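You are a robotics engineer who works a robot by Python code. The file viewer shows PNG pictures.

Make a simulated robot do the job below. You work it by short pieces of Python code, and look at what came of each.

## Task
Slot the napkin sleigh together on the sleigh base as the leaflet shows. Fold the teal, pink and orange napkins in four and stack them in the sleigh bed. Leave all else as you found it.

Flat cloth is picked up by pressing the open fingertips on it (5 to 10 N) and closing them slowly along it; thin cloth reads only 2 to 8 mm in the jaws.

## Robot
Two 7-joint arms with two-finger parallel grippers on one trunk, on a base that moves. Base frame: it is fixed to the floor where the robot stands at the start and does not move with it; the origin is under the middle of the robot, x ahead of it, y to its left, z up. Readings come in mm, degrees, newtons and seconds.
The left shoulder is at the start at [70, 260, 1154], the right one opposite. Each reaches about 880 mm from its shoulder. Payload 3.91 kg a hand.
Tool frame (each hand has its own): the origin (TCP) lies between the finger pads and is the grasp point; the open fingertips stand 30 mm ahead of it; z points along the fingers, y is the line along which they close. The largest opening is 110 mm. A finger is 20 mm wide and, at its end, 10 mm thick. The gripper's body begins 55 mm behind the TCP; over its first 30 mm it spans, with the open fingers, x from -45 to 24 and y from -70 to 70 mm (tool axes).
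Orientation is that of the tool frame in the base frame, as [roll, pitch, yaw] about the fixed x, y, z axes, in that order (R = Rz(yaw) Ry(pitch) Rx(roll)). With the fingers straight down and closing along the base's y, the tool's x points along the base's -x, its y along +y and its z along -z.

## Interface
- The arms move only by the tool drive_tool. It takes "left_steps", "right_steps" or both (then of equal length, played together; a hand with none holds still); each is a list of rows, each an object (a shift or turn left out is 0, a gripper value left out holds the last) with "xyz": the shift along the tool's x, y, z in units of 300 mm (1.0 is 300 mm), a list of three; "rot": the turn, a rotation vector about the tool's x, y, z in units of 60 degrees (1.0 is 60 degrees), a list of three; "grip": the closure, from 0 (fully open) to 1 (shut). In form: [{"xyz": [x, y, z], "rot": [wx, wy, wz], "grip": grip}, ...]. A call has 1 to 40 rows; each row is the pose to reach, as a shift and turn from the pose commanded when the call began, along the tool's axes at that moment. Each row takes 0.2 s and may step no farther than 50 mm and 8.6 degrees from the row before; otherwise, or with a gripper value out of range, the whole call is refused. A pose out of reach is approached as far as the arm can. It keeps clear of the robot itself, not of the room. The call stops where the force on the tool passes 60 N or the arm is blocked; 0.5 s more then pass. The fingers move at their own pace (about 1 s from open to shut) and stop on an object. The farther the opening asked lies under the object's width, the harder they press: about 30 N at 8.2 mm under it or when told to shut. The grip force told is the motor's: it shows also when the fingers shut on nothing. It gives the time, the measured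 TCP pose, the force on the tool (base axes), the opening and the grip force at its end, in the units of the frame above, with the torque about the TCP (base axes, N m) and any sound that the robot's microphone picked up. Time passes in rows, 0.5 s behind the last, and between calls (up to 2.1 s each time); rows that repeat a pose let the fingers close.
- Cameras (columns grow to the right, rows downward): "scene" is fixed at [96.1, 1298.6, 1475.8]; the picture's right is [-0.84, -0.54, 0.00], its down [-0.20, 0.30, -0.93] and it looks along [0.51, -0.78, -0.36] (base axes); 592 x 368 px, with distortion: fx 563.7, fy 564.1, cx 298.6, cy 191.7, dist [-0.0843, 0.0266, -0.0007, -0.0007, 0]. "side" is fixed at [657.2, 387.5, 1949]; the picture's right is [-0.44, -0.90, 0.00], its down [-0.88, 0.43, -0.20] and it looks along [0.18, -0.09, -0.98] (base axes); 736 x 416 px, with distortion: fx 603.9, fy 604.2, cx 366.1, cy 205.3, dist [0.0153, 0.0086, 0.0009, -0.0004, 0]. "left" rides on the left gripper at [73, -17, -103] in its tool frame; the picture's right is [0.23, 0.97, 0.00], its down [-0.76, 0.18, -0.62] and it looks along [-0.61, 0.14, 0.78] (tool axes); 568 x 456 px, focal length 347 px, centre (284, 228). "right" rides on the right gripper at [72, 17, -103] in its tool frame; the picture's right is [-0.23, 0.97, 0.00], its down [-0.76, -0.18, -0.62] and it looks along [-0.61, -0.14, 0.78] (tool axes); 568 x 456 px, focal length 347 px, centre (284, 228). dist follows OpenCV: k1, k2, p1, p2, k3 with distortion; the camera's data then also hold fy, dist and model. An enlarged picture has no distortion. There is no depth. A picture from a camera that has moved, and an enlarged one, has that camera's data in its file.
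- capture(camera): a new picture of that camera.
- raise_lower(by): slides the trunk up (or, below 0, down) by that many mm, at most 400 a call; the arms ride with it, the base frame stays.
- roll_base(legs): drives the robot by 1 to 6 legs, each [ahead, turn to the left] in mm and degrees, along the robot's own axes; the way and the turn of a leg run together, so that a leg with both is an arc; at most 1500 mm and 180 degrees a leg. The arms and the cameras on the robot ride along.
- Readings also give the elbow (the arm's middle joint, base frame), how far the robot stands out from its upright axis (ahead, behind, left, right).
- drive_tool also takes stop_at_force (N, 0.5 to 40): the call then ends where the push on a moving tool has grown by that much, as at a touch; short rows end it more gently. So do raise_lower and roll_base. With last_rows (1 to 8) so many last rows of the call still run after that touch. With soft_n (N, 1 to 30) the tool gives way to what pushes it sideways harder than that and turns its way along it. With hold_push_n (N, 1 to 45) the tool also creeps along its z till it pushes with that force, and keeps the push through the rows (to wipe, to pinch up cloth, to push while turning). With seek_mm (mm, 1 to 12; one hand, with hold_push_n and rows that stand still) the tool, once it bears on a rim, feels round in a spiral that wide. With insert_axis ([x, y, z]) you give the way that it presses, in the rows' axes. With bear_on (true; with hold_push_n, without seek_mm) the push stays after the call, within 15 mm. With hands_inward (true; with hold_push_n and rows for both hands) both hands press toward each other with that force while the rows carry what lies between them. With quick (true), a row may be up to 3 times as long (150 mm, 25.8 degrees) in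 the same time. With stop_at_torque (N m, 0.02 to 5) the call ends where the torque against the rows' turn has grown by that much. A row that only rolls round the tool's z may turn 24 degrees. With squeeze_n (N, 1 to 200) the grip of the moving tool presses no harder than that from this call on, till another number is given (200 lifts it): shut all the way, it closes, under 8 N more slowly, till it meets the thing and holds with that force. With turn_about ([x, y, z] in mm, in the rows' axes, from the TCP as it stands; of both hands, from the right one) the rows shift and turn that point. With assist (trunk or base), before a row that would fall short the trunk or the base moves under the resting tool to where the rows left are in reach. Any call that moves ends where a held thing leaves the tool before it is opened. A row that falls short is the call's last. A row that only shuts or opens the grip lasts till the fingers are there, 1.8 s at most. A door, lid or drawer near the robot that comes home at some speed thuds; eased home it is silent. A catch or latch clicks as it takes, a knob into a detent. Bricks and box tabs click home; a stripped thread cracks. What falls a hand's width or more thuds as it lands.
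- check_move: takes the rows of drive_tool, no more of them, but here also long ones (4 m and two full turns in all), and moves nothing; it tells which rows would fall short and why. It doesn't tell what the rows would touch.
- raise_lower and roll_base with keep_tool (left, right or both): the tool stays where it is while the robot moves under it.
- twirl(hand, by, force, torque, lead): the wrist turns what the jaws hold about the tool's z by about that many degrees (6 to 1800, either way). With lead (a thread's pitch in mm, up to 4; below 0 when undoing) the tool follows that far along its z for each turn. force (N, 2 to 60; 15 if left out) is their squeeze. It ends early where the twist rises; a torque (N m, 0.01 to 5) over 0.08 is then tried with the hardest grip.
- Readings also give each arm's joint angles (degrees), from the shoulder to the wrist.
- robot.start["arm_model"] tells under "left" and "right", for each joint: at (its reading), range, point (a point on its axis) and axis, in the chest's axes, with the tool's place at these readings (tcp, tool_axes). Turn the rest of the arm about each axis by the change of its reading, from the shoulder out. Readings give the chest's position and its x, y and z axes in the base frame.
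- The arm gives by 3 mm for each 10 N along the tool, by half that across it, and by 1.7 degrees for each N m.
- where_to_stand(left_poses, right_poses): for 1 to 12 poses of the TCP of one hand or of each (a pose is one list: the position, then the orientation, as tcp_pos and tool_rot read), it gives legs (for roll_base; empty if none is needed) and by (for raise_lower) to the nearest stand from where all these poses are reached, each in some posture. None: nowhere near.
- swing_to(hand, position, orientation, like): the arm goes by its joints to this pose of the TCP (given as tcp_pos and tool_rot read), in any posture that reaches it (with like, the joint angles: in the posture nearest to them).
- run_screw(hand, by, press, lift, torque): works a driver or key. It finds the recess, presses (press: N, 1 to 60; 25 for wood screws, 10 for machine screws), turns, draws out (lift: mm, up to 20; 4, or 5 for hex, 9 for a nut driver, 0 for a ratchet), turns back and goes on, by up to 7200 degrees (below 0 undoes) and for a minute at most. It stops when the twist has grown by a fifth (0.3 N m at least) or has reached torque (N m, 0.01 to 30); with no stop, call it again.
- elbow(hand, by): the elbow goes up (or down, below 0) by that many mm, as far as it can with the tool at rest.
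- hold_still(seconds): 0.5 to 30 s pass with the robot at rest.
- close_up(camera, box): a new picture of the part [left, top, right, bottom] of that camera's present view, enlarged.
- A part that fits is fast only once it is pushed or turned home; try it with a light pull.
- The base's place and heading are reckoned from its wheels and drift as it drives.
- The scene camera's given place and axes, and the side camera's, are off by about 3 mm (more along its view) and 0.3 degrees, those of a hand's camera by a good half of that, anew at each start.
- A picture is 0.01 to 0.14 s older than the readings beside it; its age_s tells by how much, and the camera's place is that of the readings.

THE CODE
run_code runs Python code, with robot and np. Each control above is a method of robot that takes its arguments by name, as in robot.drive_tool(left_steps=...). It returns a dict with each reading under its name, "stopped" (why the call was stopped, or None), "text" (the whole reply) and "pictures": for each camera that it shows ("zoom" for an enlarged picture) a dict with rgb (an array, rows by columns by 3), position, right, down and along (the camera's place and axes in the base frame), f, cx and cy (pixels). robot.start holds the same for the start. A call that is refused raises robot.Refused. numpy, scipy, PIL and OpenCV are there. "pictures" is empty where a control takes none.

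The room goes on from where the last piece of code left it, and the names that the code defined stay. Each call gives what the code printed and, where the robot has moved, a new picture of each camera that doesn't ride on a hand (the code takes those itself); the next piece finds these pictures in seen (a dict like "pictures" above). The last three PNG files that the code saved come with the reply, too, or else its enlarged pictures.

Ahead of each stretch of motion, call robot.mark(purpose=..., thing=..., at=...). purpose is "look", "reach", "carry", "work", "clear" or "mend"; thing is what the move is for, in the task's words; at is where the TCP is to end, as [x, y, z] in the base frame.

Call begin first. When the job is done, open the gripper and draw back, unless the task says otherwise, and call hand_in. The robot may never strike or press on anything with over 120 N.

Request:
begin()

```text
The code runs in /workdir/runs/start0.
time: 0.0
left_tcp_pos: [496.3, 392.9, 1012.4]
left_tool_rot: [-180.0, -0.1, -180.0]
left_contact_force: [0.0, 0.0, 0.0]
left_wrist_torque: [0.0, 0.0, 0.0]
left_width: 110.0
left_grip_force: 0.1
left_joint angles: [-47.3, 134.7, 45.5, 105.9, -71.1, 24.3, 143.1]
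left_elbow: [292.0, 514.0, 1329.0]
right_tcp_pos: [375.4, -92.3, 1094.6]
right_tool_rot: [-180.0, 0.0, 180.0]
right_contact_force: [0.0, 0.0, 0.0]
right_wrist_torque: [0.0, 0.0, 0.0]
right_width: 110.0
right_grip_force: 0.1
right_joint angles: [153.8, 7.4, -129.5, 125.9, -31.4, 37.4, -154.2]
right_elbow: [255.0, -285.0, 1485.0]
trunk travel left (down, up): [-664.0, 276.0]
robot x, y, heading: [1.2, 1.4, -0.2]
stands out: [550.0, 280.0, 600.0, 370.0]
chest position: [0.2, 0.2, 1154.0]
chest axes: [[1.0, -0.0001, -0.0001], [0.0001, 1.0, -0.0001], [0.0001, 0.0001, 1.0]]
at 0 s; pictures: scene, side
```

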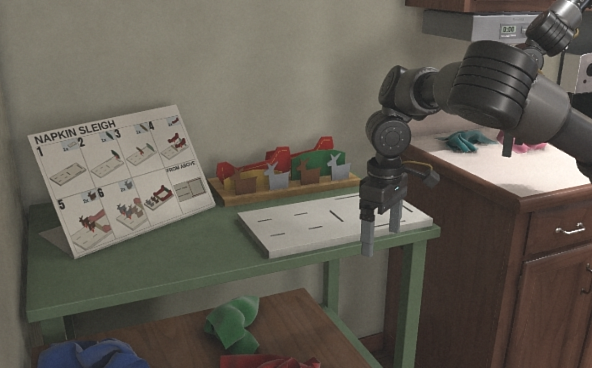

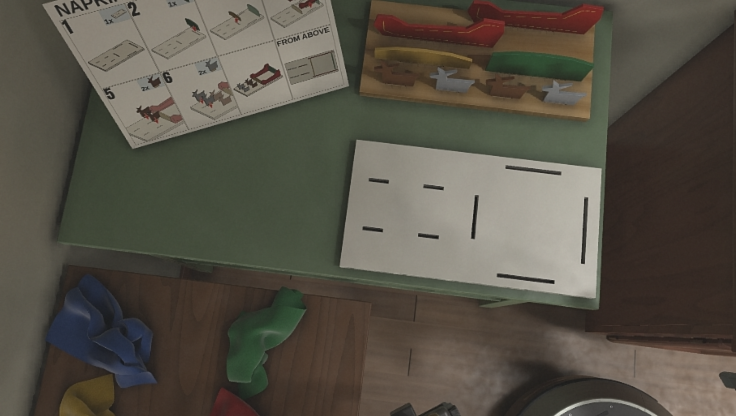

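```python
print(robot.start.keys())
for k,v in robot.start['pictures'].items():
    print(k, {kk:(vv if kk!='rgb' else vv.shape) for kk,vv in v.items()})
print(robot.start['arm_model'])
from PIL import Image
def sv(p,name):
    Image.fromarray(np.asarray(p['rgb']).astype('uint8')).save(name)
r=robot.close_up(camera='scene',box=[20,95,220,265]); sv(r['pictures']['zoom'],'a.png'); print(r['text'])
r=robot.close_up(camera='side',box=[40,0,350,155]); sv(r['pictures']['zoom'],'b.png')
r=robot.close_up(camera='side',box=[350,0,620,130]); sv(r['pictures']['zoom'],'c.png')
```

```text
dict_keys(['stopped', 'text', 'time', 'left_tcp_pos', 'left_tool_rot', 'left_contact_force', 'left_wrist_torque', 'left_width', 'left_grip_force', 'left_joint angles', 'left_elbow', 'right_tcp_pos', 'right_tool_rot', 'right_contact_force', 'right_wrist_torque', 'right_width', 'right_grip_force', 'right_joint angles', 'right_elbow', 'trunk travel left (down, up)', 'robot x, y, heading', 'stands out', 'chest position', 'chest axes', 'pictures', 'arm_model'])
scene {'position': array([  96.1, 1298.6, 1475.8]), 'right': array([-0.839 , -0.5441,  0.    ]), 'down': array([-0.1976,  0.3046, -0.9318]), 'along': array([ 0.507 , -0.7817, -0.3631]), 'f': 563.7, 'cx': 298.6, 'cy': 191.7, 'fy': 564.1, 'dist': array([-0.0843,  0.0266, -0.0007, -0.0007,  0.    ]), 'model': 'radial', 'age_s': 0.072, 'rgb': (368, 592, 3)}
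right {'position': array([ 303.6,  -76.1, 1197.5]), 'right': array([2.272e-01, 9.739e-01, 7.000e-04]), 'down': array([ 0.7614, -0.1781,  0.6233]), 'along': array([ 0.6072, -0.141 , -0.7819]), 'f': 347.0, 'cx': 284.0, 'cy': 228.0, 'age_s': 0.044, 'rgb': (456, 568, 3)}
left {'position': array([ 424.9,  376.1, 1116.3]), 'right': array([-2.275e-01,  9.737e-01,  7.000e-04]), 'down': array([0.7617, 0.1775, 0.6232]), 'along': array([ 0.6067,  0.1424, -0.7821]), 'f': 347.0, 'cx': 284.0, 'cy': 228.0, 'age_s': 0.034, 'rgb': (456, 568, 3)}
side {'position': array([ 657.2,  387.5, 1949. ]), 'right': array([-0.4386, -0.8987,  0.    ]), 'down': array([-0.881,  0.43 , -0.197]), 'along': array([ 0.1771, -0.0864, -0.9804]), 'f': 603.9, 'cx': 366.1, 'cy': 205.3, 'fy': 604.2, 'dist': array([ 0.0153,  0.0086,  0.0009, -0.0004,  0.    ]), 'model': 'radial', 'age_s': 0.094, 'rgb': (416, 736, 3)}
{'left': {'at': [-47.32, 134.67, 45.5, 105.92, -71.15, 24.33, 143.15], 'range': [[-66.0, 170.0], [-23.0, 147.0], [-147.0, 147.0], [2.0, 144.0], [-84.0, 84.0], [-115.0, 115.0], [-172.0, 172.0]], 'point': [[69.8, 187.6, 0.1], [69.8, 260.0, 0.1], [128.5, 340.7, 54.2], [291.7, 513.5, 175.2], [470.7, 373.3, 119.4], [496.2, 392.5, 48.7], [496.1, 392.5, -6.3]], 'axis': [[0.0, -1.0, -0.0001], [0.678, 0.0001, -0.7351], [-0.5168, -0.7111, -0.4768], [0.1171, 0.4929, -0.8621], [-0.7295, -0.5463, -0.4115], [-0.5998, 0.8001, 0.0012], [0.0011, -0.0006, 1.0]], 'slides': [False, False, False, False, False, False, False], 'tcp': [496.0, 392.6, -141.3], 'tool_axes': [[-1.0, -0.0001, 0.0011], [-0.0001, 1.0, 0.0006], [-0.0011, 0.0006, -1.0]]}, 'right': {'at': [153.75, 7.38, -129.5, 125.93, -31.4, 37.41, -154.21], 'range': [[-66.0, 170.0], [-23.0, 147.0], [-147.0, 147.0], [2.0, 144.0], [-84.0, 84.0], [-115.0, 115.0], [-172.0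, 172.0]], 'point': [[69.8, -188.0, 0.1], [69.8, -260.3, 0.0], [119.6, -274.9, 101.0], [254.8, -285.2, 330.7], [332.7, -113.2, 192.2], [375.1, -92.7, 130.7], [375.1, -92.7, 75.7]], 'axis': [[0.0, -1.0, -0.0001], [0.8969, 0.0001, -0.4421], [0.4385, -0.1285, 0.8895], [-0.656, 0.6308, 0.4145], [0.7156, 0.3449, 0.6075], [-0.4347, 0.9006, 0.0007], [-0.0004, 0.0006, -1.0]], 'slides': [False, False, False, False, False, False, False], 'tcp': [375.1, -92.6, -59.3], 'tool_axes': [[-1.0, 0.0003, 0.0004], [0.0003, 1.0, 0.0006], [-0.0004, 0.0006, -1.0]]}}
2.15 times; it has an f, cx and cy of its own
at 0 s; pictures: a.png, b.png, c.png
```

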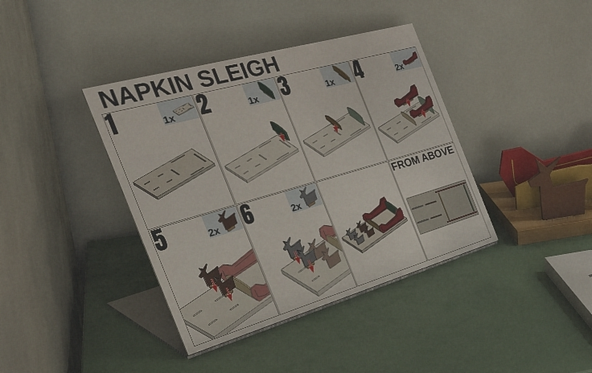

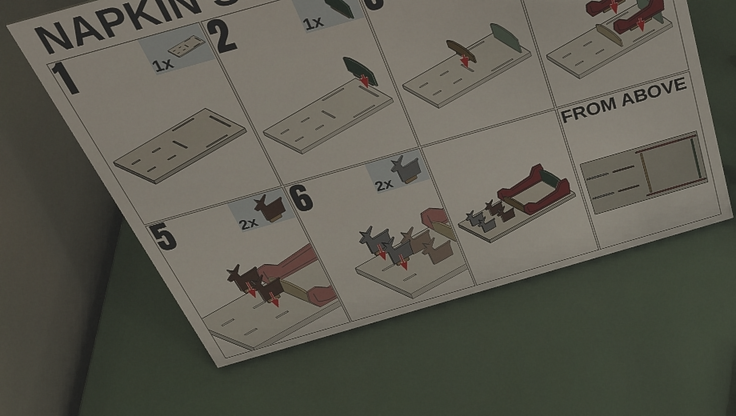

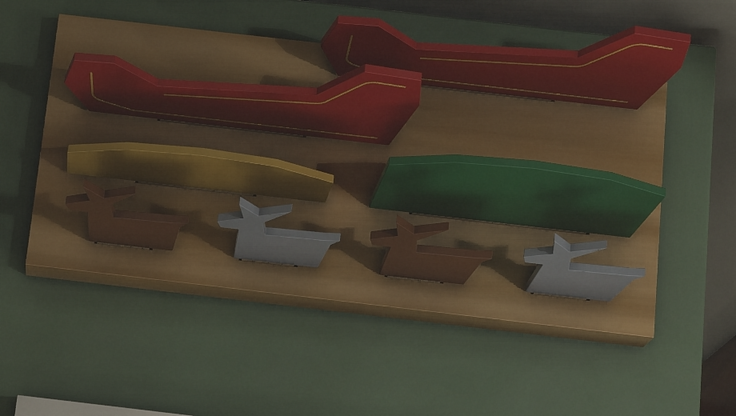

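```python
def zoom(cam,box,name,gain=1.6):
    r=robot.close_up(camera=cam,box=box); p=r['pictures']['zoom']
    im=np.clip(np.asarray(p['rgb']).astype(float)*gain,0,255).astype('uint8')
    Image.fromarray(im).save(name); return p
zoom('side',[110,70,230,150],'a.png',2)
zoom('side',[220,40,345,115],'b.png',2)
zoom('scene',[110,105,215,215],'c.png',2)
```

```text
at 0 s; pictures: a.png, b.png, c.png
```

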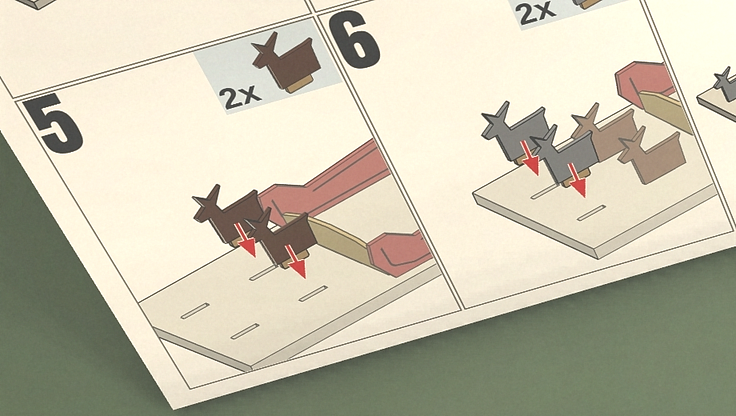

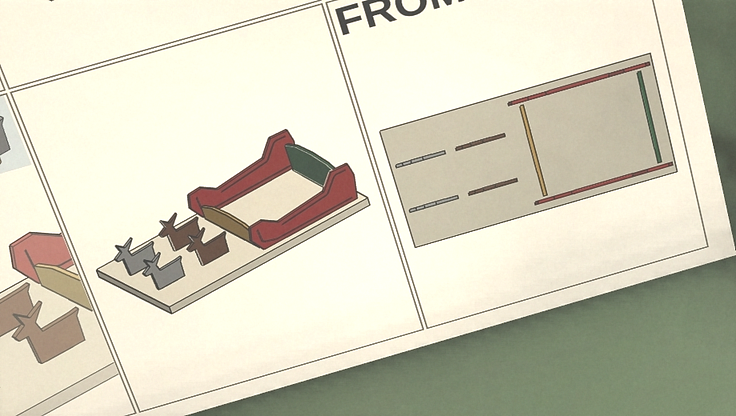

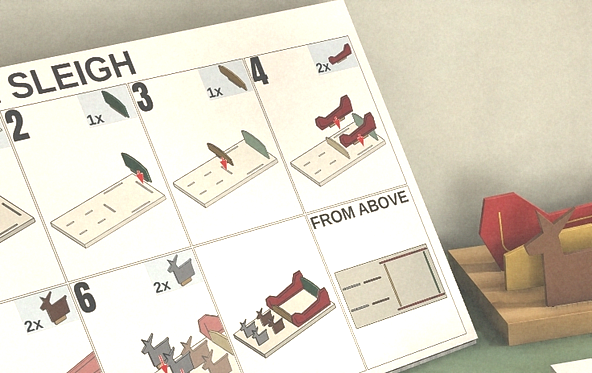

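```python
sv(robot.start['pictures']['left'],'a.png'); sv(robot.start['pictures']['right'],'b.png')
zoom('scene',[420,100,592,210],'c.png',1.0)
```

```text
at 0 s; pictures: a.png, b.png, c.png
```

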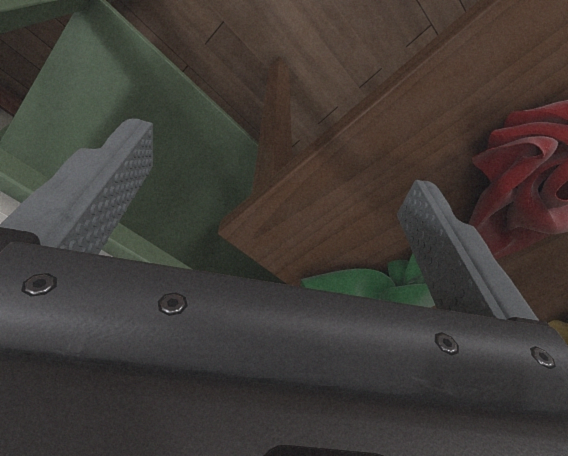

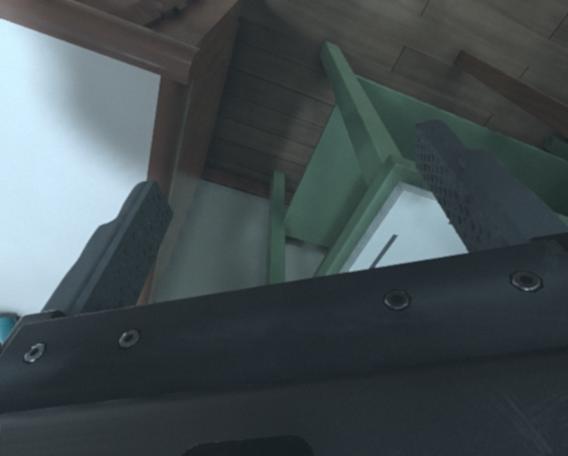

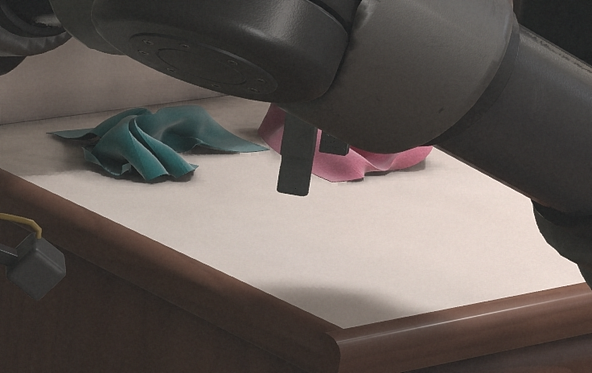

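```python
import cv2
from scipy.spatial.transform import Rotation as Rot
def K(p): return np.array([[p['f'],0,p['cx']],[0,p.get('fy',p['f']),p['cy']],[0,0,1.]])
def ray(p,uv):
    uv=np.array(uv,float)
    d=p.get('dist',None)
    if d is not None and np.any(np.array(d)!=0):
        xy=cv2.undistortPoints(uv.reshape(1,1,2),K(p),np.array(d,float)).ravel()
    else:
        xy=np.array([(uv[0]-p['cx'])/p['f'],(uv[1]-p['cy'])/p.get('fy',p['f'])])
    v=xy[0]*np.array(p['right'])+xy[1]*np.array(p['down'])+np.array(p['along'])
    return np.array(p['position'],float), v/np.linalg.norm(v)
def onz(p,uv,z):
    o,v=ray(p,uv); return o+v*(z-o[2])/v[2]
def proj(p,X):
    X=np.atleast_2d(np.array(X,float))-np.array(p['position'])
    c=np.stack([X@np.array(p['right']),X@np.array(p['down']),X@np.array(p['along'])],1)
    d=p.get('dist',None)
    d=np.zeros(5) if d is None else np.array(d,float)
    uv,_=cv2.projectPoints(c,np.zeros(3),np.zeros(3),K(p),d)
    return uv.reshape(-1,2)
def tri(*obs):
    A=np.zeros((3,3));b=np.zeros(3);rs=[]
    for p,uv in obs:
        o,v=ray(p,uv);M=np.eye(3)-np.outer(v,v);A+=M;b+=M@o;rs.append((o,M))
    X=np.linalg.solve(A,b)
    return X,[round(float(np.linalg.norm(M@(X-o))),1) for o,M in rs]
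np.set_printoptions(precision=1,suppress=True,linewidth=150)
S0=robot.start['pictures']['scene'];D0=robot.start['pictures']['side']
zb_side=zoom('side',[325,125,625,310],'a.png',1.4)
zb_scene=zoom('scene',[225,170,450,275],'b.png',1.4)
zr_scene=zoom('scene',[200,125,370,215],'c.png',1.6)
for z in (zb_side,zb_scene,zr_scene): print({k:v for k,v in z.items() if k!='rgb'})
```

```text
{'position': array([ 657.2,  387.5, 1949. ]), 'right': array([-0.4, -0.9,  0. ]), 'down': array([-0.9,  0.4, -0.2]), 'along': array([ 0.2, -0.1, -1. ]), 'f': 1359.3, 'cx': 123.6, 'cy': 180.5, 'age_s': 0.094}
{'position': array([  96.1, 1298.6, 1475.8]), 'right': array([-0.8, -0.5,  0. ]), 'down': array([-0.2,  0.3, -0.9]), 'along': array([ 0.5, -0.8, -0.4]), 'f': 1473.2, 'cx': 192.8, 'cy': 105.3, 'age_s': 0.072}
{'position': array([  96.1, 1298.6, 1475.8]), 'right': array([-0.8, -0.5,  0. ]), 'down': array([-0.2,  0.3, -0.9]), 'along': array([ 0.5, -0.8, -0.4]), 'f': 1957.1, 'cx': 343.4, 'cy': 262.0, 'age_s': 0.072}
at 0 s; pictures: a.png, b.png, c.png
```

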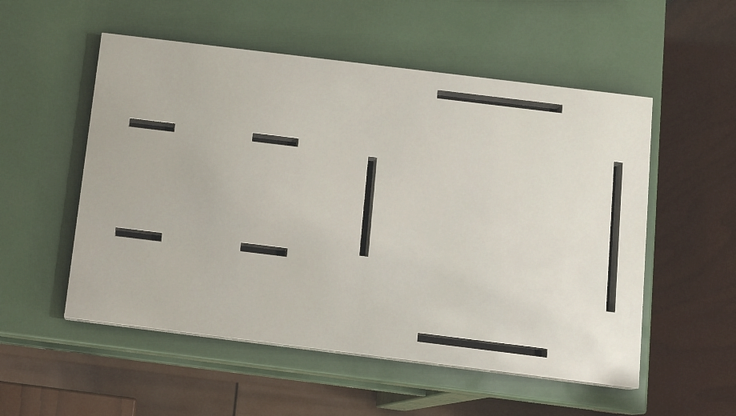

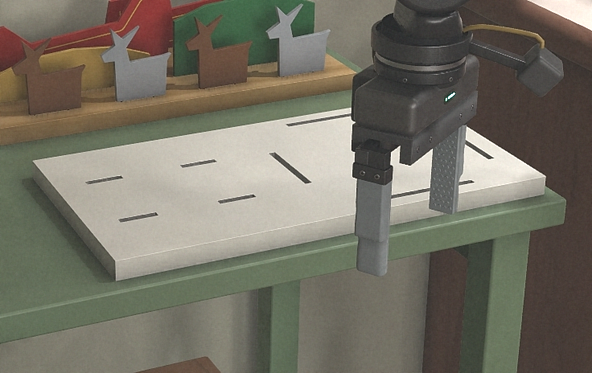

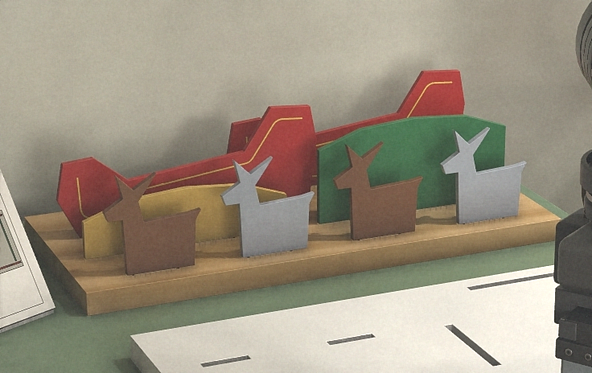

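```python
np.set_printoptions(precision=2,suppress=True,linewidth=150)
pairs={'cFL(far front)':((102,33),(33,161)),'cNL':((64.5,318),(116,261)),'cNR':((638.5,387),(545,176)),
'd1':((152,125),(104,180)),'d2':((275,140),(198,163)),'d3':((138.5,234.5),(138,217)),'d4':((264,250),(237,199)),'yel':((368,206),(290,168))}
for k,(a,b) in pairs.items():
    print(k,*tri((zb_side,a),(zb_scene,b)))
# table corner
print('table',*tri((zb_side,(647,412)),(zb_scene,(566,199))))
print(*tri((D0,(57,240)),(S0,(28,312))))
```

```text
cFL(far front) [964.25 255.61 891.35] [1.6, 1.6]
cNL [769.88 382.98 889.52] [0.8, 0.8]
cNR [526.03   6.56 887.49] [2.3, 2.3]
d1 [878.07 253.23 890.68] [1.3, 1.3]
d2 [823.58 170.33 891.17] [1.6, 1.6]
d3 [803.45 302.13 890.18] [1.0, 1.0]
d4 [748.74 218.53 889.51] [1.5, 1.5]
yel [743.35 128.03 889.23] [2.1, 2.1]
table [503.91   3.13 866.99] [2.1, 2.1]
[1037.94  817.65  867.73] [1.5, 1.5]
at 0 s; pictures: none, as the robot has not moved
```

```python
zs1=zoom('side',[360,20,483,100],'a.png',2)
zs2=zoom('side',[480,30,603,112],'b.png',2)
zs3=zoom('side',[465,0,610,60],'c.png',2)
```

```text
at 0 s; pictures: a.png, b.png, c.png
```

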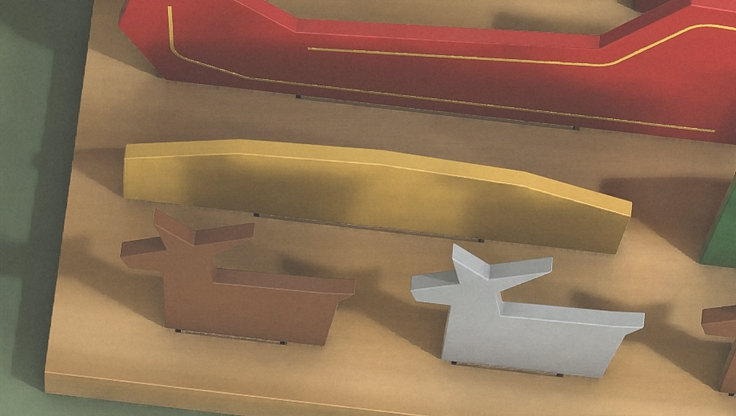

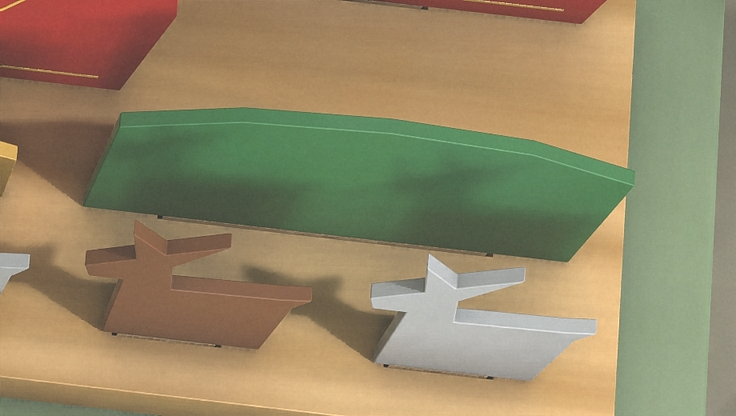

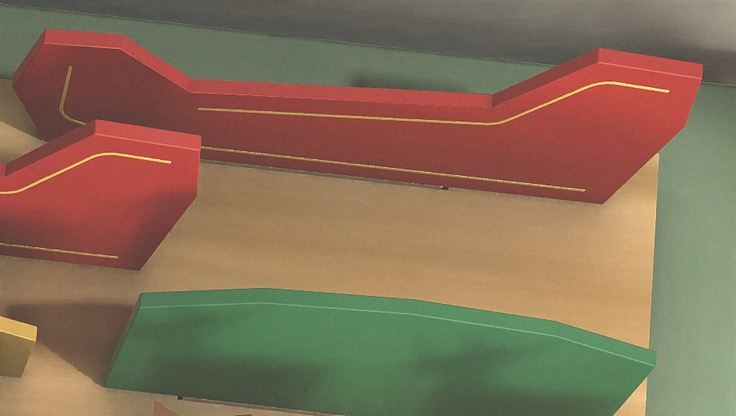

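```python
zc1=zoom('scene',[205,140,304,210],'a.png',1.8)
zc2=zoom('scene',[270,130,369,200],'b.png',1.8)
zc3=zoom('side',[100,0,330,130],'c.png',2)
```

```text
at 0 s; pictures: a.png, b.png, c.png
```

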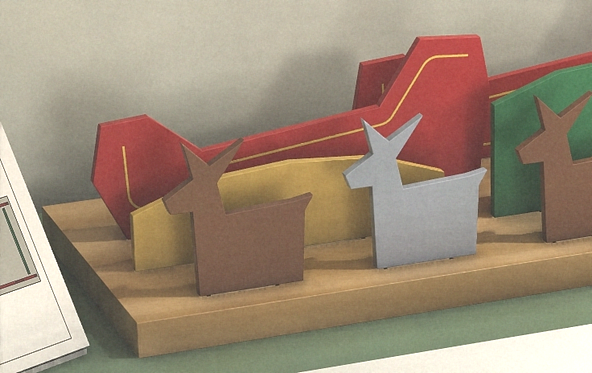

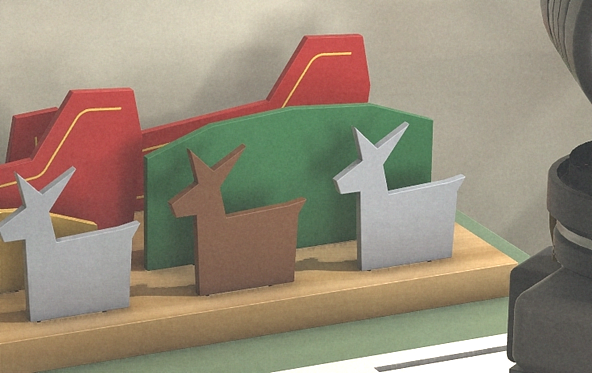

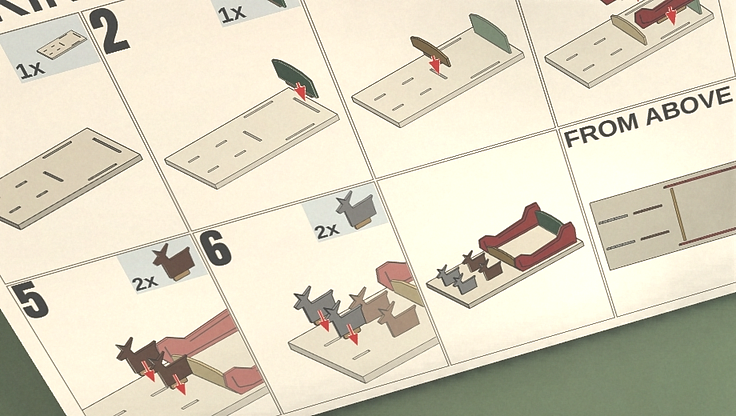

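```python
a=np.radians(57.06);U=np.array([np.cos(a),np.sin(a),0]);N=np.array([np.sin(a),-np.cos(a),0])
def T(X): X=np.array(X);return np.array([X@U,X@N,X[2]])
def W(u,n,z): return u*U+n*N+np.array([0,0,z])
P={
'rack corner top':((zs1,(46,372)),(zc1,(136,324))),
'rack corner bot':((zs1,(45,392)),(zc1,(139,358))),
'b1 front bot':((zs1,(165,327)),(zc1,(198,294))),
'b1 rear bot':((zs1,(324,345)),(zc1,(303,280))),
'b1 tail':((zs1,(354,295)),(zc1,(311,194))),
'b1 neck':((zs1,(212,282)),(zc1,(227,213))),
'b1 antler rear':((zs1,(252,238)),(zc1,(244,139))),
'g1 front bot':((zs1,(442,360)),(zc1,(377,268))),
'g1 rear bot':((zs1,(599,377)),(zc1,(476,255))),
'g1 tail':((zs1,(643,327)),(zc1,(486,169))),
'g1 neck':((zs1,(502,314)),(zc1,(405,187))),
'g1 antler rear':((zs1,(550,272)),(zc1,(422,114))),
'y left bot':((zs1,(124,198)),(zc1,(135,271))),
'y left top':((zs1,(125,158)),(zc1,(135,212))),
'y right top':((zs1,(631,216)),(zc1,(444,171))),
'green left bot':((zs2,(85,206)),(zc2,(149,270))),
'green left top':((zs2,(119,127)),(zc2,(148,155))),
'green right top':((zs2,(634,185)),(zc2,(433,120))),
'green sh L':((zs2,(244,122)),(zc2,(210,126))),
'green sh R':((zs2,(532,155)),(zc2,(366,105))),
'b2 front bot':((zs2,(103,331)),(zc2,(199,294))),
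'b2 rear bot':((zs2,(257,349)),(zc2,(294,282))),
'g2 front bot':((zs2,(376,362)),(zc2,(361,270))),
'g2 rear bot':((zs2,(531,380)),(zc2,(452,257))),
'g2 tail':((zs2,(596,334)),(zc2,(464,176))),
'r2 top L':((zs3,(597,63)),(zc2,(307,37))),
'r2 top R':((zs3,(701,77)),(zc2,(362,36))),
'r2 low R':((zs3,(492,107)),(zc2,(270,101))),
'r1 top L':((zs3,(94,135)),(zc2,(72,91))),
'r1 top R':((zs3,(200,149)),(zc2,(134,90))),
}
for k,v in P.items():
    X,e=tri(*v);print(k,T(X),e)
for k,(a_,b_) in pairs.items():
    print(k,T(tri((zb_side,a_),(zb_scene,b_))[0]))
```

```text
rack corner top [745.   763.31 892.05] [1.0, 1.0]
rack corner bot [745.02 762.91 873.31] [1.6, 1.6]
b1 front bot [704.73 784.23 894.56] [1.1, 1.1]
b1 rear bot [646.96 784.51 893.19] [2.0, 2.0]
b1 tail [640.74 783.83 941.12] [1.4, 1.4]
b1 neck [688.52 783.72 937.81] [2.4, 2.4]
b1 antler rear [677.25 783.75 976.92] [1.9, 1.9]
g1 front bot [604.79 783.82 893.57] [1.8, 1.8]
g1 rear bot [547.68 784.43 891.94] [2.8, 2.8]
g1 tail [541.03 783.93 940.8 ] [2.2, 2.2]
g1 neck [588.53 784.16 937.41] [2.6, 2.6]
g1 antler rear [578.12 783.37 977.26] [2.3, 2.3]
y left bot [724.83 831.58 894.01] [1.4, 1.4]
y left top [724.22 830.28 928.17] [2.0, 2.0]
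y right top [546.39 831.14 925.39] [2.4, 2.4]
green left bot [515.48 831.1  893.71] [2.7, 2.7]
green left top [516.71 829.51 962.3 ] [2.9, 2.9]
green right top [337.44 830.91 959.  ] [3.5, 3.5]
green sh L [477.13 831.39 973.39] [2.0, 2.0]
green sh R [379.01 831.36 973.24] [1.7, 1.7]
b2 front bot [505.53 783.52 894.02] [2.1, 2.1]
b2 rear bot [448.2  783.73 892.23] [3.0, 3.0]
g2 front bot [405.5  783.95 892.82] [2.4, 2.4]
g2 rear bot [348.16 783.8  892.05] [3.3, 3.3]
g2 tail [341.96 783.47 939.97] [2.9, 2.9]
r2 top L [372.81 924.27 988.8 ] [3.4, 3.4]
r2 top R [335.59 925.68 984.69] [3.8, 3.8]
r2 low R [396.67 925.23 951.81] [3.7, 3.7]
r1 top L [541.78 877.2  989.23] [2.3, 2.3]
r1 top R [504.24 878.51 984.84] [3.1, 3.1]
cFL(far front) [738.84 670.25 891.35]
cNL [740.04 437.87 889.52]
cNR [291.54 437.9  887.49]
d1 [689.98 599.21 890.68]
d2 [590.78 598.56 891.17]
d3 [690.45 510.   890.18]
d4 [590.54 509.54 889.51]
yel [511.66 554.23 889.23]
at 0 s; pictures: none, as the robot has not moved
```

```python
R0=robot.start['pictures']['right'];L0=robot.start['pictures']['left']
z1=zoom('side',[440,230,736,416],'a.png',2.5)
z2=zoom('scene',[340,120,592,368],'b.png',1.5)
z3=zoom('scene',[0,230,420,368],'c.png',1.8)
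for z in (z1,z2,z3): print(z['f'],z['cx'],z['cy'])
print('low table corner', *tri((D0,(371,304)),(L0,(219,232))))
print('low table corner', *tri((D0,(371,304)),(S0,(303,288))))
X=tri((D0,(371,304)),(S0,(303,288)))[0];print(T(X))
X,e=tri((S0,(520,195)),(R0,(160,75)));print('counter white corner',X,T(X),e)
```

```text
1353.9 -98.7 -54.7
824.7 131.5 107.1
775.2 422.7 100.3
low table corner [690.86 360.83 803.08] [0.1, 0.1]
low table corner [691.25 361.36 808.55] [0.7, 0.7]
[679.15 383.63 808.55]
counter white corner [ 351.54 -180.61  928.5 ] [ 39.58 393.23 928.5 ] [0.5, 0.5]
at 0 s; pictures: a.png, b.png, c.png
```

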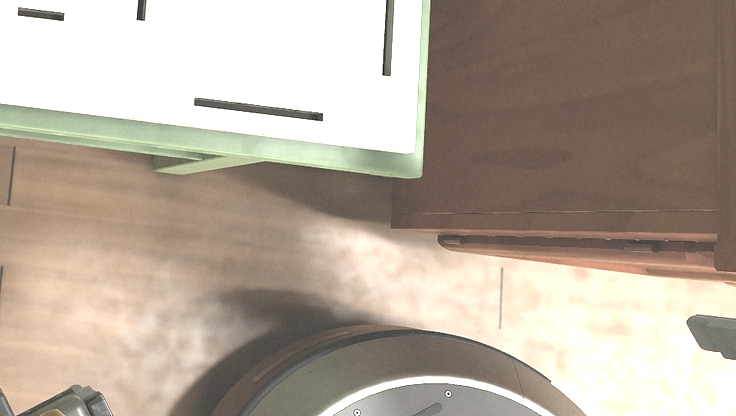

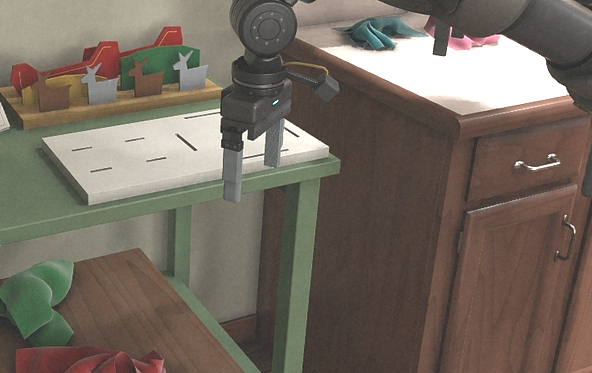

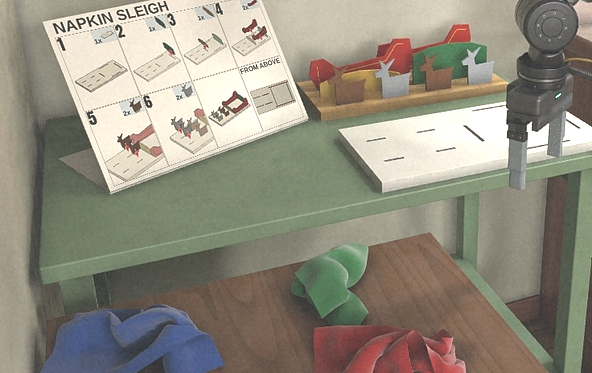

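```python
def zoomraw(cam,box):
    return robot.close_up(camera=cam,box=[int(b) for b in box])['pictures']['zoom']
def rectify(p,z,u0,u1,n0,n1,s=4):
    # picture of plane z: columns = -u , rows = -n
    us=np.arange(u1,u0,-1/s); ns=np.arange(n1,n0,-1/s)
    uu,nn=np.meshgrid(us,ns)
    X=uu[...,None]*U+nn[...,None]*N+np.array([0,0,z])
    uv=proj(p,X.reshape(-1,3)).reshape(uu.shape+(2,)).astype('float32')
    return cv2.remap(np.asarray(p['rgb']).astype('uint8'),uv[...,0],uv[...,1],cv2.INTER_CUBIC),us,ns
def slot_fit(cam,uc,nc,z,hu=70,hn=25,show=None):
    p0=seenp(cam)
    c=proj(p0,[W(uc,nc,z)])[0]
    p=zoomraw(cam,[c[0]-61,c[1]-40,c[0]+62,c[1]+40])
    im,us,ns=rectify(p,z,uc-hu,uc+hu,nc-hn,nc+hn,8)
    g=im.astype(float).mean(2)
    bg=np.percentile(g,70)
    m=(g<bg*0.72).astype('uint8')
    n_,lab,st,cen=cv2.connectedComponentsWithStats(m)
    h,w=g.shape
    d=[np.hypot(cen[i][0]-w/2,cen[i][1]-h/2) if st[i,4]>2000 else 1e9 for i in range(n_)];d[0]=1e9
    i=int(np.argmin(d))
    ys,xs=np.nonzero(lab==i)
    pts=np.stack([us[xs],ns[ys]],1).astype('float32')
    (cu,cn),(l1,l2),ang=cv2.minAreaRect(pts)
    cov=np.cov(pts.T);w_,v_=np.linalg.eigh(cov);vv=v_[:,1]
    return np.array([cu,cn]),(round(l1,1),round(l2,1)),round(float(np.degrees(np.arctan(vv[1]/vv[0]))),2),pts.mean(0),im
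def seenp(cam): return robot.start['pictures'][cam]
for k,uv in {'redfar':(499,101),'rednear':(482,345),'green':(614,237)}.items(): print(k,T(onz(zb_side,uv,890)))
SL={}
for k,(uc,nc,hu,hn) in {'gF':(690,599,30,15),'bF':(590,599,30,15),'gN':(690,510,30,15),'bN':(590,510,30,15),'yel':(512,554,15,55),'green':(318,554,12,70),'rF':(415,654,60,10),'rN':(415,454,60,10)}.items():
    c,l,an,mn,im=slot_fit('side',uc,nc,890,hu,hn);SL[k]=c;print(k,c,l,an,mn)
```

```text
redfar [416.46 653.26 890.  ]
rednear [416.55 456.45 890.  ]
green [319.13 553.66 890.  ]
gF [691.38 600.  ] (7.0, 36.8) 0.06 [691.39 599.97]
bF [592.06 599.75] (7.0, 36.9) 0.09 [592.11 599.74]
gN [691.56 510.69] (6.9, 36.9) 0.08 [691.64 510.62]
bN [592.25 510.44] (37.0, 6.9) 0.18 [592.26 510.42]
yel [513.66 555.  ] (7.1, 80.5) -89.87 [513.7  554.98]
green [318.94 554.5 ] (120.2, 7.1) -89.89 [318.97 554.42]
rF [416.06 653.07] (100.6, 7.1) 0.12 [416.18 653.05]
rN [416.5  456.44] (100.8, 7.0) 0.12 [416.67 456.47]
at 0 s; pictures: 026_zoom.png, 027_zoom.png, 028_zoom.png
```

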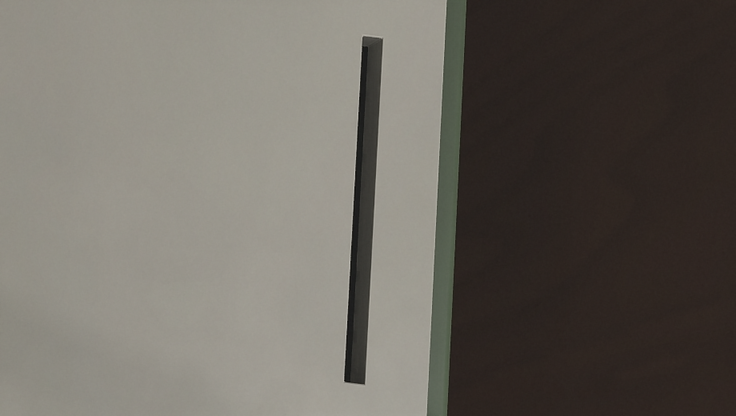

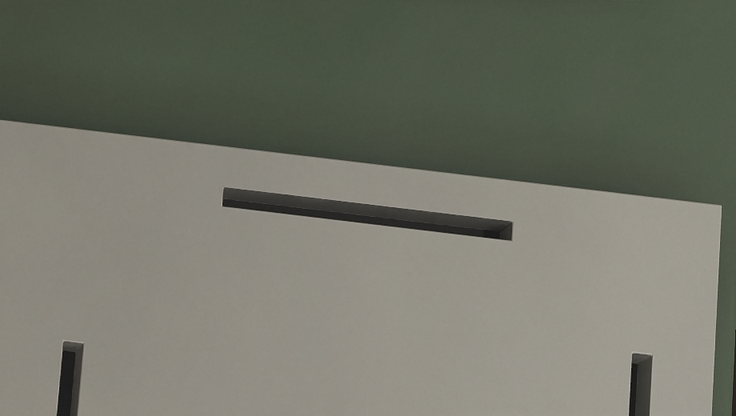

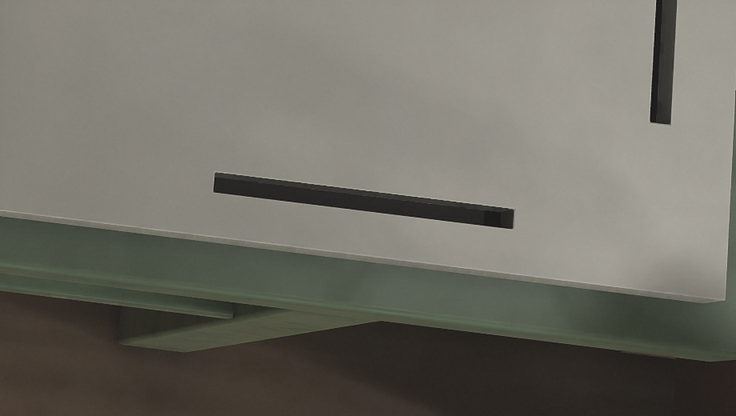

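```python
from scipy.optimize import least_squares
AM=robot.start['arm_model']
def fk(hand,q,pts=False):
    m=AM[hand];R=np.eye(3);t=np.zeros(3);P=[]
    for i in range(7):
        ax=np.array(m['axis'][i]);ax=ax/np.linalg.norm(ax);p=np.array(m['point'][i])
        P.append(R@p+t)
        Ri=Rot.from_rotvec(ax*np.radians(q[i]-m['at'][i])).as_matrix()
        t=R@(p-Ri@p)+t;R=R@Ri
    tcp=R@np.array(m['tcp'])+t;Rt=R@np.array(m['tool_axes']).T
    return (tcp,Rt,np.array(P)) if pts else (tcp,Rt)
def ik(hand,pos,R,q0,w=0.02):
    rg=np.array(AM[hand]['range'])
    q0=np.clip(np.array(q0,float),rg[:,0]+1.01,rg[:,1]-1.01)
    def f(q):
        p,Rr=fk(hand,q)
        return np.r_[p-pos,Rot.from_matrix(R.T@Rr).as_rotvec()*300,w*(q-q0)]
    s=least_squares(f,q0,bounds=(rg[:,0]+1,rg[:,1]-1),max_nfev=60)
    return s.x,np.linalg.norm(s.fun[:6])
def Rz(d): return Rot.from_euler('z',d,degrees=True).as_matrix()
def Rdown(ahead_deg):
    # fingers down; camera on the side opposite to 'ahead' (base heading in degrees)
    return Rz(ahead_deg)@np.diag([-1.,1,-1])
HN=57.06-90;HU=57.06
def tochest(pos,R,st):
    c=W(st[0],st[1],st[3]);Rc=Rz(HN+st[2])
    return Rc.T@(pos-c),Rc.T@R
hp=HN-90
tasks=[('gr pick',427,834,975,hp),('gr put',319,554,972,HN),('y pick',636,834,945,hp),('y put',514,555,942,HN),
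('r2 pick',460,928,960,hp),('rF',416,653,957,hp),('r1 pick',625,881,960,hp),('rN',416,456,957,hp),('b pick',675,787,945,hp),('bN',592,510,942,hp),('g2',377,787,945,hp),('gN',691,510,942,hp)]
for st in [(370,110,-45,1154),(370,110,-45,1280),(330,90,-45,1250),(370,110,-35,1250),(370,110,-60,1280)]:
    q=np.array(AM['left']['at']);print(st)
    for nm,u,n,z,h in tasks:
        p,R=tochest(W(u,n,z),Rdown(h),st);q,e=ik('left',p,R,q)
        print('  ',nm,np.round(q),round(e,1),np.round(p))
```

```text
(370, 110, -45, 1154)
   gr pick [-41. 124.  25.  93. -67.  24.  72.] 0.0 [ 472.  552. -179.]
   gr put [-65. 118.  70. 117. -83.  24. 171.] 171.6 [ 350.  278. -182.]
   y pick [ -9. 118. -25.  92. -54.  26.  52.] 0.0 [ 324.  700. -209.]
   y put [-21. 146. -43. 143.  -6.   5. 171.] 64.6 [ 213.  416. -212.]
   r2 pick [-49. 146. -23.  75.  -3.  48.  92.] 0.0 [ 515.  642. -194.]
   rF [-26. 146.  -7. 136. -27.  10. 107.] 0.0 [ 351.  416. -197.]
   r1 pick [-30. 133. -36.  84. -17.  42.  68.] 0.0 [ 365.  725. -194.]
   rN [-40. 146.  26. 143. -39.  16. 133.] 122.3 [ 212.  277. -197.]
   b pick [-13. 133. -51. 104. -18.  28.  62.] 0.0 [ 263.  694. -209.]
   bN [-13. 144. -68. 143.  -0.   7.  62.] 80.3 [ 126.  440. -212.]
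   g2 [-39. 146.  -3. 106. -26.  26.  97.] 0.0 [ 474.  484. -209.]
   gN [  3. 143. -94. 143.  -0.   3.  42.] 28.3 [  56.  510. -212.]
(370, 110, -45, 1280)
   gr pick [-58. 123.  25.  92. -52.  15.  76.] 0.0 [ 472.  552. -305.]
   gr put [-62. 146. -14. 143.  18. -31. 171.] 125.5 [ 350.  278. -308.]
   y pick [-65. 140. -51.  89.  35.  19.  92.] 0.0 [ 324.  700. -335.]
   y put [-63. 146. -34. 143.  19. -26. 171.] 24.5 [ 213.  416. -338.]
   r2 pick [-65. 138.  -7.  70. -13.  38.  86.] 1.0 [ 515.  642. -320.]
   rF [-51. 139.   0. 131. -25.  -8. 105.] 0.1 [ 351.  416. -323.]
   r1 pick [-49. 124. -24.  80. -13.  31.  70.] 0.0 [ 365.  725. -320.]
   rN [-65. 146.  14. 143. -26. -18. 122.] 88.3 [ 212.  277. -323.]
   b pick [-41. 126. -46.  99.   3.  18.  70.] 0.0 [ 263.  694. -335.]
   bN [-37. 117. -50. 143.  -0. -28.  62.] 40.1 [ 126.  440. -338.]
   g2 [-58. 146.  -3. 102. -15.  15. 100.] 0.0 [ 474.  484. -335.]
   gN [-42. 118. -79. 142.  35. -23.  35.] 0.0 [  56.  510. -338.]
(330, 90, -45, 1250)
   gr pick [-51. 120.  20.  89. -56.  19.  68.] 0.0 [ 457.  595. -275.]
   gr put [-50. 146. -24. 143.  14. -20. 171.] 110.0 [ 336.  320. -278.]
   y pick [-63. 137. -58.  82.  40.  25.  94.] 0.0 [ 310.  742. -305.]
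   y put [-41. 135. -40. 143.   0. -19. 168.] 17.3 [ 199.  459. -308.]
   r2 pick [-65. 142. -27.  65.  14.  44. 100.] 0.0 [ 501.  684. -290.]
   rF [-43. 146. -19. 131.  -9.  -3.  98.] 0.0 [ 337.  459. -293.]
   r1 pick [-49. 127. -36.  74.   1.  39.  74.] 0.0 [ 351.  768. -290.]
   rN [-59. 146.  -1. 143. -16. -17. 112.] 96.7 [ 198.  320. -293.]
   b pick [-39. 127. -54.  93.   9.  25.  70.] 0.0 [ 249.  737. -305.]
   bN [-17. 123. -70. 143.  -0. -19.  56.] 25.7 [ 112.  482. -308.]
   g2 [-53. 146. -13. 102. -10.  19.  97.] 0.0 [ 460.  526. -305.]
   gN [-32. 123. -91. 137.  34. -11.  37.] 0.0 [  42.  552. -308.]
(370, 110, -35, 1250)
   gr pick [-63. 140.  29.  85. -49.  24.  78.] 0.0 [ 560.  462. -275.]
   gr put [-65. 129.  40. 124. -43.   3. 171.] 163.3 [ 393.  213. -278.]
   y pick [-51. 130.  -7.  87. -25.  26.  67.] 0.0 [ 440.  633. -305.]
   y put [-52. 146. -22. 143.   4. -21. 171.] 42.7 [ 282.  373. -308.]
   r2 pick [-65. 146.   9.  68. -27.  38.  79.] 24.9 [ 618.  543. -290.]
   rF [-54. 146.  18. 125. -34.   1. 107.] 0.0 [ 418.  349. -293.]
   r1 pick [-56. 134.  -5.  76. -23.  36.  67.] 0.0 [ 485.  651. -290.]
   rN [-65. 146.  38. 143. -45.  -8. 128.] 74.3 [ 257.  236. -293.]
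   b pick [-39. 122. -12.  96. -33.  19.  60.] 0.0 [ 380.  638. -305.]
   bN [-49. 139. -30. 143.  -0. -19.  76.] 45.9 [ 200.  411. -308.]
   g2 [-65. 146.  28.  93. -42.  19.  90.] 0.0 [ 551.  394. -305.]
   gN [-65.  72.  46. 143. -83. -19.  71.] 59.4 [ 144.  492. -308.]
(370, 110, -60, 1280)
   gr pick [-65.  87.  58.  96. -83.  -2.  63.] 3.9 [ 313.  656. -305.]
   gr put [-65. 146. -38. 143.  37. -24. 171.] 94.1 [ 266.  359. -308.]
   y pick [-65. 123. -71.  88.  50.  14.  92.] 0.0 [ 132.  760. -335.]
   y put [-19. 114. -70. 143.   0. -27. 158.] 32.3 [  98.  457. -338.]
   r2 pick [-59. 131. -46.  77.  25.  31. 103.] 0.0 [ 331.  753. -320.]
   rF [-54. 146. -45. 138.  21. -15.  93.] 0.0 [ 232.  493. -323.]
   r1 pick [-48. 120. -68.  81.  32.  27.  88.] 0.0 [ 165.  795. -320.]
   rN [-65. 122. -10. 143. -13. -28. 101.] 116.5 [ 133.  323. -323.]
   b pick [-47. 118. -79.  96.  38.  14.  77.] 0.0 [  74.  739. -335.]
   bN [  34.  119. -128.  143.    0.  -27.   42.] 26.7 [   8.  457. -338.]
   g2 [-45. 132. -27. 111.  -8.   8.  96.] 0.0 [ 332.  590. -335.]
   gN [-65.  99. -90. 136.  70. -15.  25.] 0.0 [ -78.  507. -338.]
at 0 s; pictures: none, as the robot has not moved
```

```python
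import time
def rpy(R): return Rot.from_matrix(R).as_euler('xyz',degrees=True)
def pose(u,n,z,h): return [float(x) for x in np.r_[W(u,n,z),rpy(Rdown(h))]]
try:
    r=robot.where_to_stand(left_poses=[pose(u,n,z,h) for nm,u,n,z,h in tasks]);print(r['text'])
    r=robot.where_to_stand(right_poses=[pose(u,n,z,h) for nm,u,n,z,h in tasks]);print(r['text'])
except Exception as e: print(e)
# workspace map for tool down (ignoring joint 7)
rng=np.random.default_rng(0)
def fkb(hand,Q):
    m=AM[hand];n=len(Q);R=np.tile(np.eye(3),(n,1,1));t=np.zeros((n,3));P=[]
    for i in range(7):
        ax=np.array(m['axis'][i]);ax=ax/np.linalg.norm(ax);p=np.array(m['point'][i])
        P.append(R@p+t)
        Ri=Rot.from_rotvec(np.radians(Q[:,i]-m['at'][i])[:,None]*ax).as_matrix()
        t=np.einsum('nij,nj->ni',R,p-Ri@p)+t;R=R@Ri
    return R@np.array(m['tcp'])+t,R@np.array(m['tool_axes']).T,np.stack(P,1)
def ikb(hand,pos,Rt,Q0,it=60,marg=2):
    m=AM[hand];rg=np.array(m['range']);Q=Q0.copy();n=len(Q)
    for k in range(it):
        R=np.tile(np.eye(3),(n,1,1));t=np.zeros((n,3));P=[];A=[]
        for i in range(7):
            ax=np.array(m['axis'][i]);ax=ax/np.linalg.norm(ax);p=np.array(m['point'][i])
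            P.append(R@p+t);A.append(R@ax)
            Ri=Rot.from_rotvec(np.radians(Q[:,i]-m['at'][i])[:,None]*ax).as_matrix()
            t=np.einsum('nij,nj->ni',R,p-Ri@p)+t;R=R@Ri
        tcp=R@np.array(m['tcp'])+t;Rr=R@np.array(m['tool_axes']).T
        e=np.c_[pos-tcp,200*Rot.from_matrix(Rt@Rr.transpose(0,2,1)).as_rotvec()]
        J=np.stack([np.c_[np.cross(A[i],tcp-P[i]),200*A[i]] for i in range(7)],2)
        g=np.einsum('nij,ni->nj',J,e)
        blk=((Q<=rg[:,0]+marg+1e-6)&(g<0))|((Q>=rg[:,1]-marg-1e-6)&(g>0))
        J=J*(~blk)[:,None,:]
        dq=np.einsum('nij,ni->nj',J,np.linalg.solve(J@J.transpose(0,2,1)+400*np.eye(6),e[...,None])[...,0])
        dq=np.degrees(dq);s=np.minimum(1,25/np.maximum(np.abs(dq).max(1),1e-9))
        Q=np.clip(Q+dq*s[:,None],rg[:,0]+marg,rg[:,1]-marg)
    return Q,np.linalg.norm(e,axis=1),np.stack(P,1)
rg=np.array(AM['left']['range'])
t0=time.time()
for dz in (0,-100,-200,-300,-400,-480):
    print('tcp z - chest',dz)
    for y in (800,700,600,500,400,300,200,100,0):
        row=''
        xs=np.arange(100,801,50);M=24
        Q0=rng.uniform(rg[:,0],rg[:,1],(M*len(xs),7))
        pos=np.repeat(np.array([[x,y,dz] for x in xs],float),M,0)
        Q,e,P=ikb('left',pos,Rdown(0),Q0,40)
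        ok=(e<1).reshape(len(xs),M).sum(1)
        print('  y',y,' '.join('%2d'%o if o else ' .' for o in ok))
print(time.time()-t0)
```

```text
legs: [[0.0, 38.7], [480.2, 0.0], [0.0, -128.7]]
by: -300.0
legs: [[0.0, 45.0], [424.3, 0.0], [0.0, 15.0]]
by: -300.0
tcp z - chest 0
  y 800  7 10  9  7  5 15 11 10  .  .  .  .  .  .  .
  y 700  7  5  5  7  9  4  7  9  9 10  .  .  .  .  .
  y 600  3 13  3  9  9  8  9  6  9  4  2  .  .  .  .
  y 500  1  6  9  6  5  4  4  6 10  1  1  .  .  .  .
  y 400  .  .  .  5  4  9 11  6  6  2  2  .  5  .  .
  y 300  .  .  .  .  .  . 12  8  3  2 11  .  .  .  .
  y 200  .  .  .  .  5  1  .  5  5  2  5  .  .  .  .
  y 100  .  .  .  4  1  .  .  1  4  3  1  .  4  .  .
  y 0  6  2  1  1  .  3  3  5  3  9  4  .  .  .  .
tcp z - chest -100
  y 800  9 12  6 15  8  8 12 14  .  .  .  .  .  .  .
  y 700  7  6 10  6 12  6 13 11  7  8  .  .  .  .  .
  y 600  8  7  4  8  8  8 12  9  7  8  1  5  .  .  .
  y 500  .  .  .  5  9  8  8  8 11 10  5  .  4  .  .
  y 400  .  .  .  .  .  9  8 10 10  6  6  9  4  .  .
  y 300  .  .  .  .  .  2  .  5  4  6  3  7  .  5  .
  y 200  .  .  .  .  .  3  .  .  4  3  2  2  .  4  .
  y 100  .  .  .  .  3  .  3  2  2  4  4  4  6  .  .
  y 0  .  .  4  4  3  4  3  2  4  6  4  .  4  .  .
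tcp z - chest -200
  y 800  8 10 14  9  8 12 14  8  9  .  .  .  .  .  .
  y 700 11  9 15 14  5  7  8 12 11  9  3  .  .  .  .
  y 600 12  8  9  6 12  5  6 12  9 13 15  5  .  .  .
  y 500  .  .  .  7  4  8  8 10 11 12 10 10  4  .  .
  y 400  .  .  .  .  . 10 11 10  4  9 10  6  6  .  .
  y 300  .  .  .  .  .  .  .  9  9  5  4  2 11  8  .
  y 200  .  .  .  .  .  .  3  .  1  1  5  5 11  4  .
  y 100  .  .  .  .  .  1  1  .  5  2  2  2  3  .  .
  y 0  .  .  4  1  2  3  3  5  3  5  3  3  5  .  .
tcp z - chest -300
  y 800 10 13  8 10 13 10 19  7  .  .  .  .  .  .  .
  y 700 12  9 13 10  9  9 13  7  8  7  .  .  .  .  .
  y 600 10 11  7 14  9 16 13 10  9  9 11  5  .  .  .
  y 500  .  .  8 10 12 12  8  6  8  8  2 13  7  .  .
  y 400  .  .  .  .  4  7 10 10  4  8  4  8  7  .  .
  y 300  .  .  .  .  .  3  .  5  3  5  4  7 10  3  .
  y 200  .  .  .  .  .  2  .  .  4  2  6  5  7  7  .
  y 100  .  .  .  .  4  3  4  4  .  4  9  3  3  .  .
  y 0  .  .  .  .  2  2  3  1  2  5  3  8  9  .  .
tcp z - chest -400
  y 800 17 16 19  7 10 13 13  .  .  .  .  .  .  .  .
  y 700  9 12 15 13  7 10 17 10 11  6  .  .  .  .  .
  y 600  9 10  8 12 14 10 12  8 13  7  6  .  .  .  .
  y 500  8  7  8  8 10 10  4  3  9  8 12 12  .  .  .
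  y 400  .  .  .  3  5  8  4  1  4 10  9 13 12  .  .
  y 300  .  .  .  .  3  3  5  6  6  2  7 13  5  .  .
  y 200  .  .  .  .  5  1  .  4  2  4  9  8  7  .  .
  y 100  .  .  4  4  3  1  4  5  3  3  8 10  7  .  .
  y 0  .  .  4  4  4  3  5  3  6 12  8  5  .  .  .
tcp z - chest -480
  y 800 17 17 15 12  4  8  .  .  .  .  .  .  .  .  .
  y 700 18 14 15 15 13 13 12  7 12  .  .  .  .  .  .
  y 600 12 15 16 14 12 13 17 13  9  9  .  .  .  .  .
  y 500 14  9 14 17  6 10 12  9 10 12 11  8  .  .  .
  y 400 16 16 13 11 16 12  9  6 12 10 10  9  .  .  .
  y 300  6 11 11 11 10 10 14 12  9 13 12 10  .  .  .
  y 200 15 13  9  6  6  6  8  9  6  9  6 12  .  .  .
  y 100  6 15  9  9  9  3  5  6 10 10  7  9  .  .  .
  y 0  9  6 13  6  6  9  8 14  9  8 11  .  .  .  .
3.7095754146575928
at 0 s; pictures: scene, side
```

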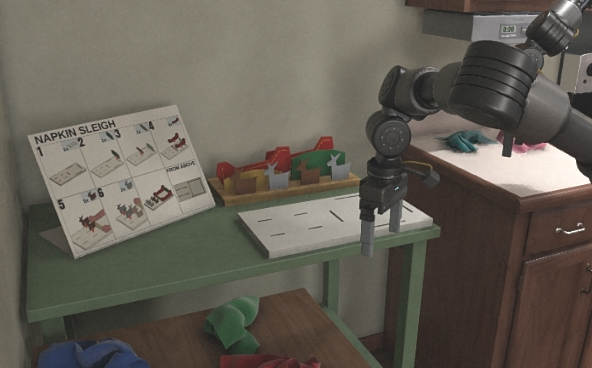

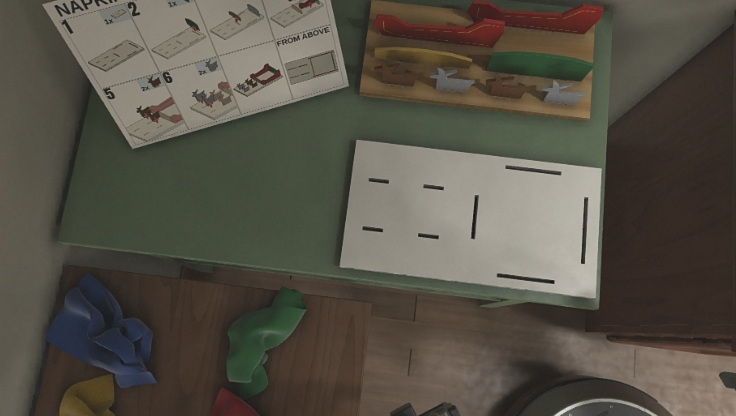

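```python
z1=zoom('side',[520,0,736,140],'a.png',3)
z2=zoom('scene',[330,110,450,265],'b.png',2)
z3=zoom('scene',[380,0,592,150],'c.png',1.6)
print(T(onz(S0,(29,207),870)),T(onz(S0,(28,312),870)),T(onz(D0,(611,13),870)))
print('wall/floor',T(onz(D0,(612,128),0)),T(onz(D0,(735,15),870)))
```

```text
[1248.24  994.32  870.  ] [1248.75  421.03  870.  ] [283.02 991.09 870.  ]
wall/floor [ -60.93 1093.64    0.  ] [  47.14 1014.04  870.  ]
at 0 s; pictures: a.png, b.png, c.png
```

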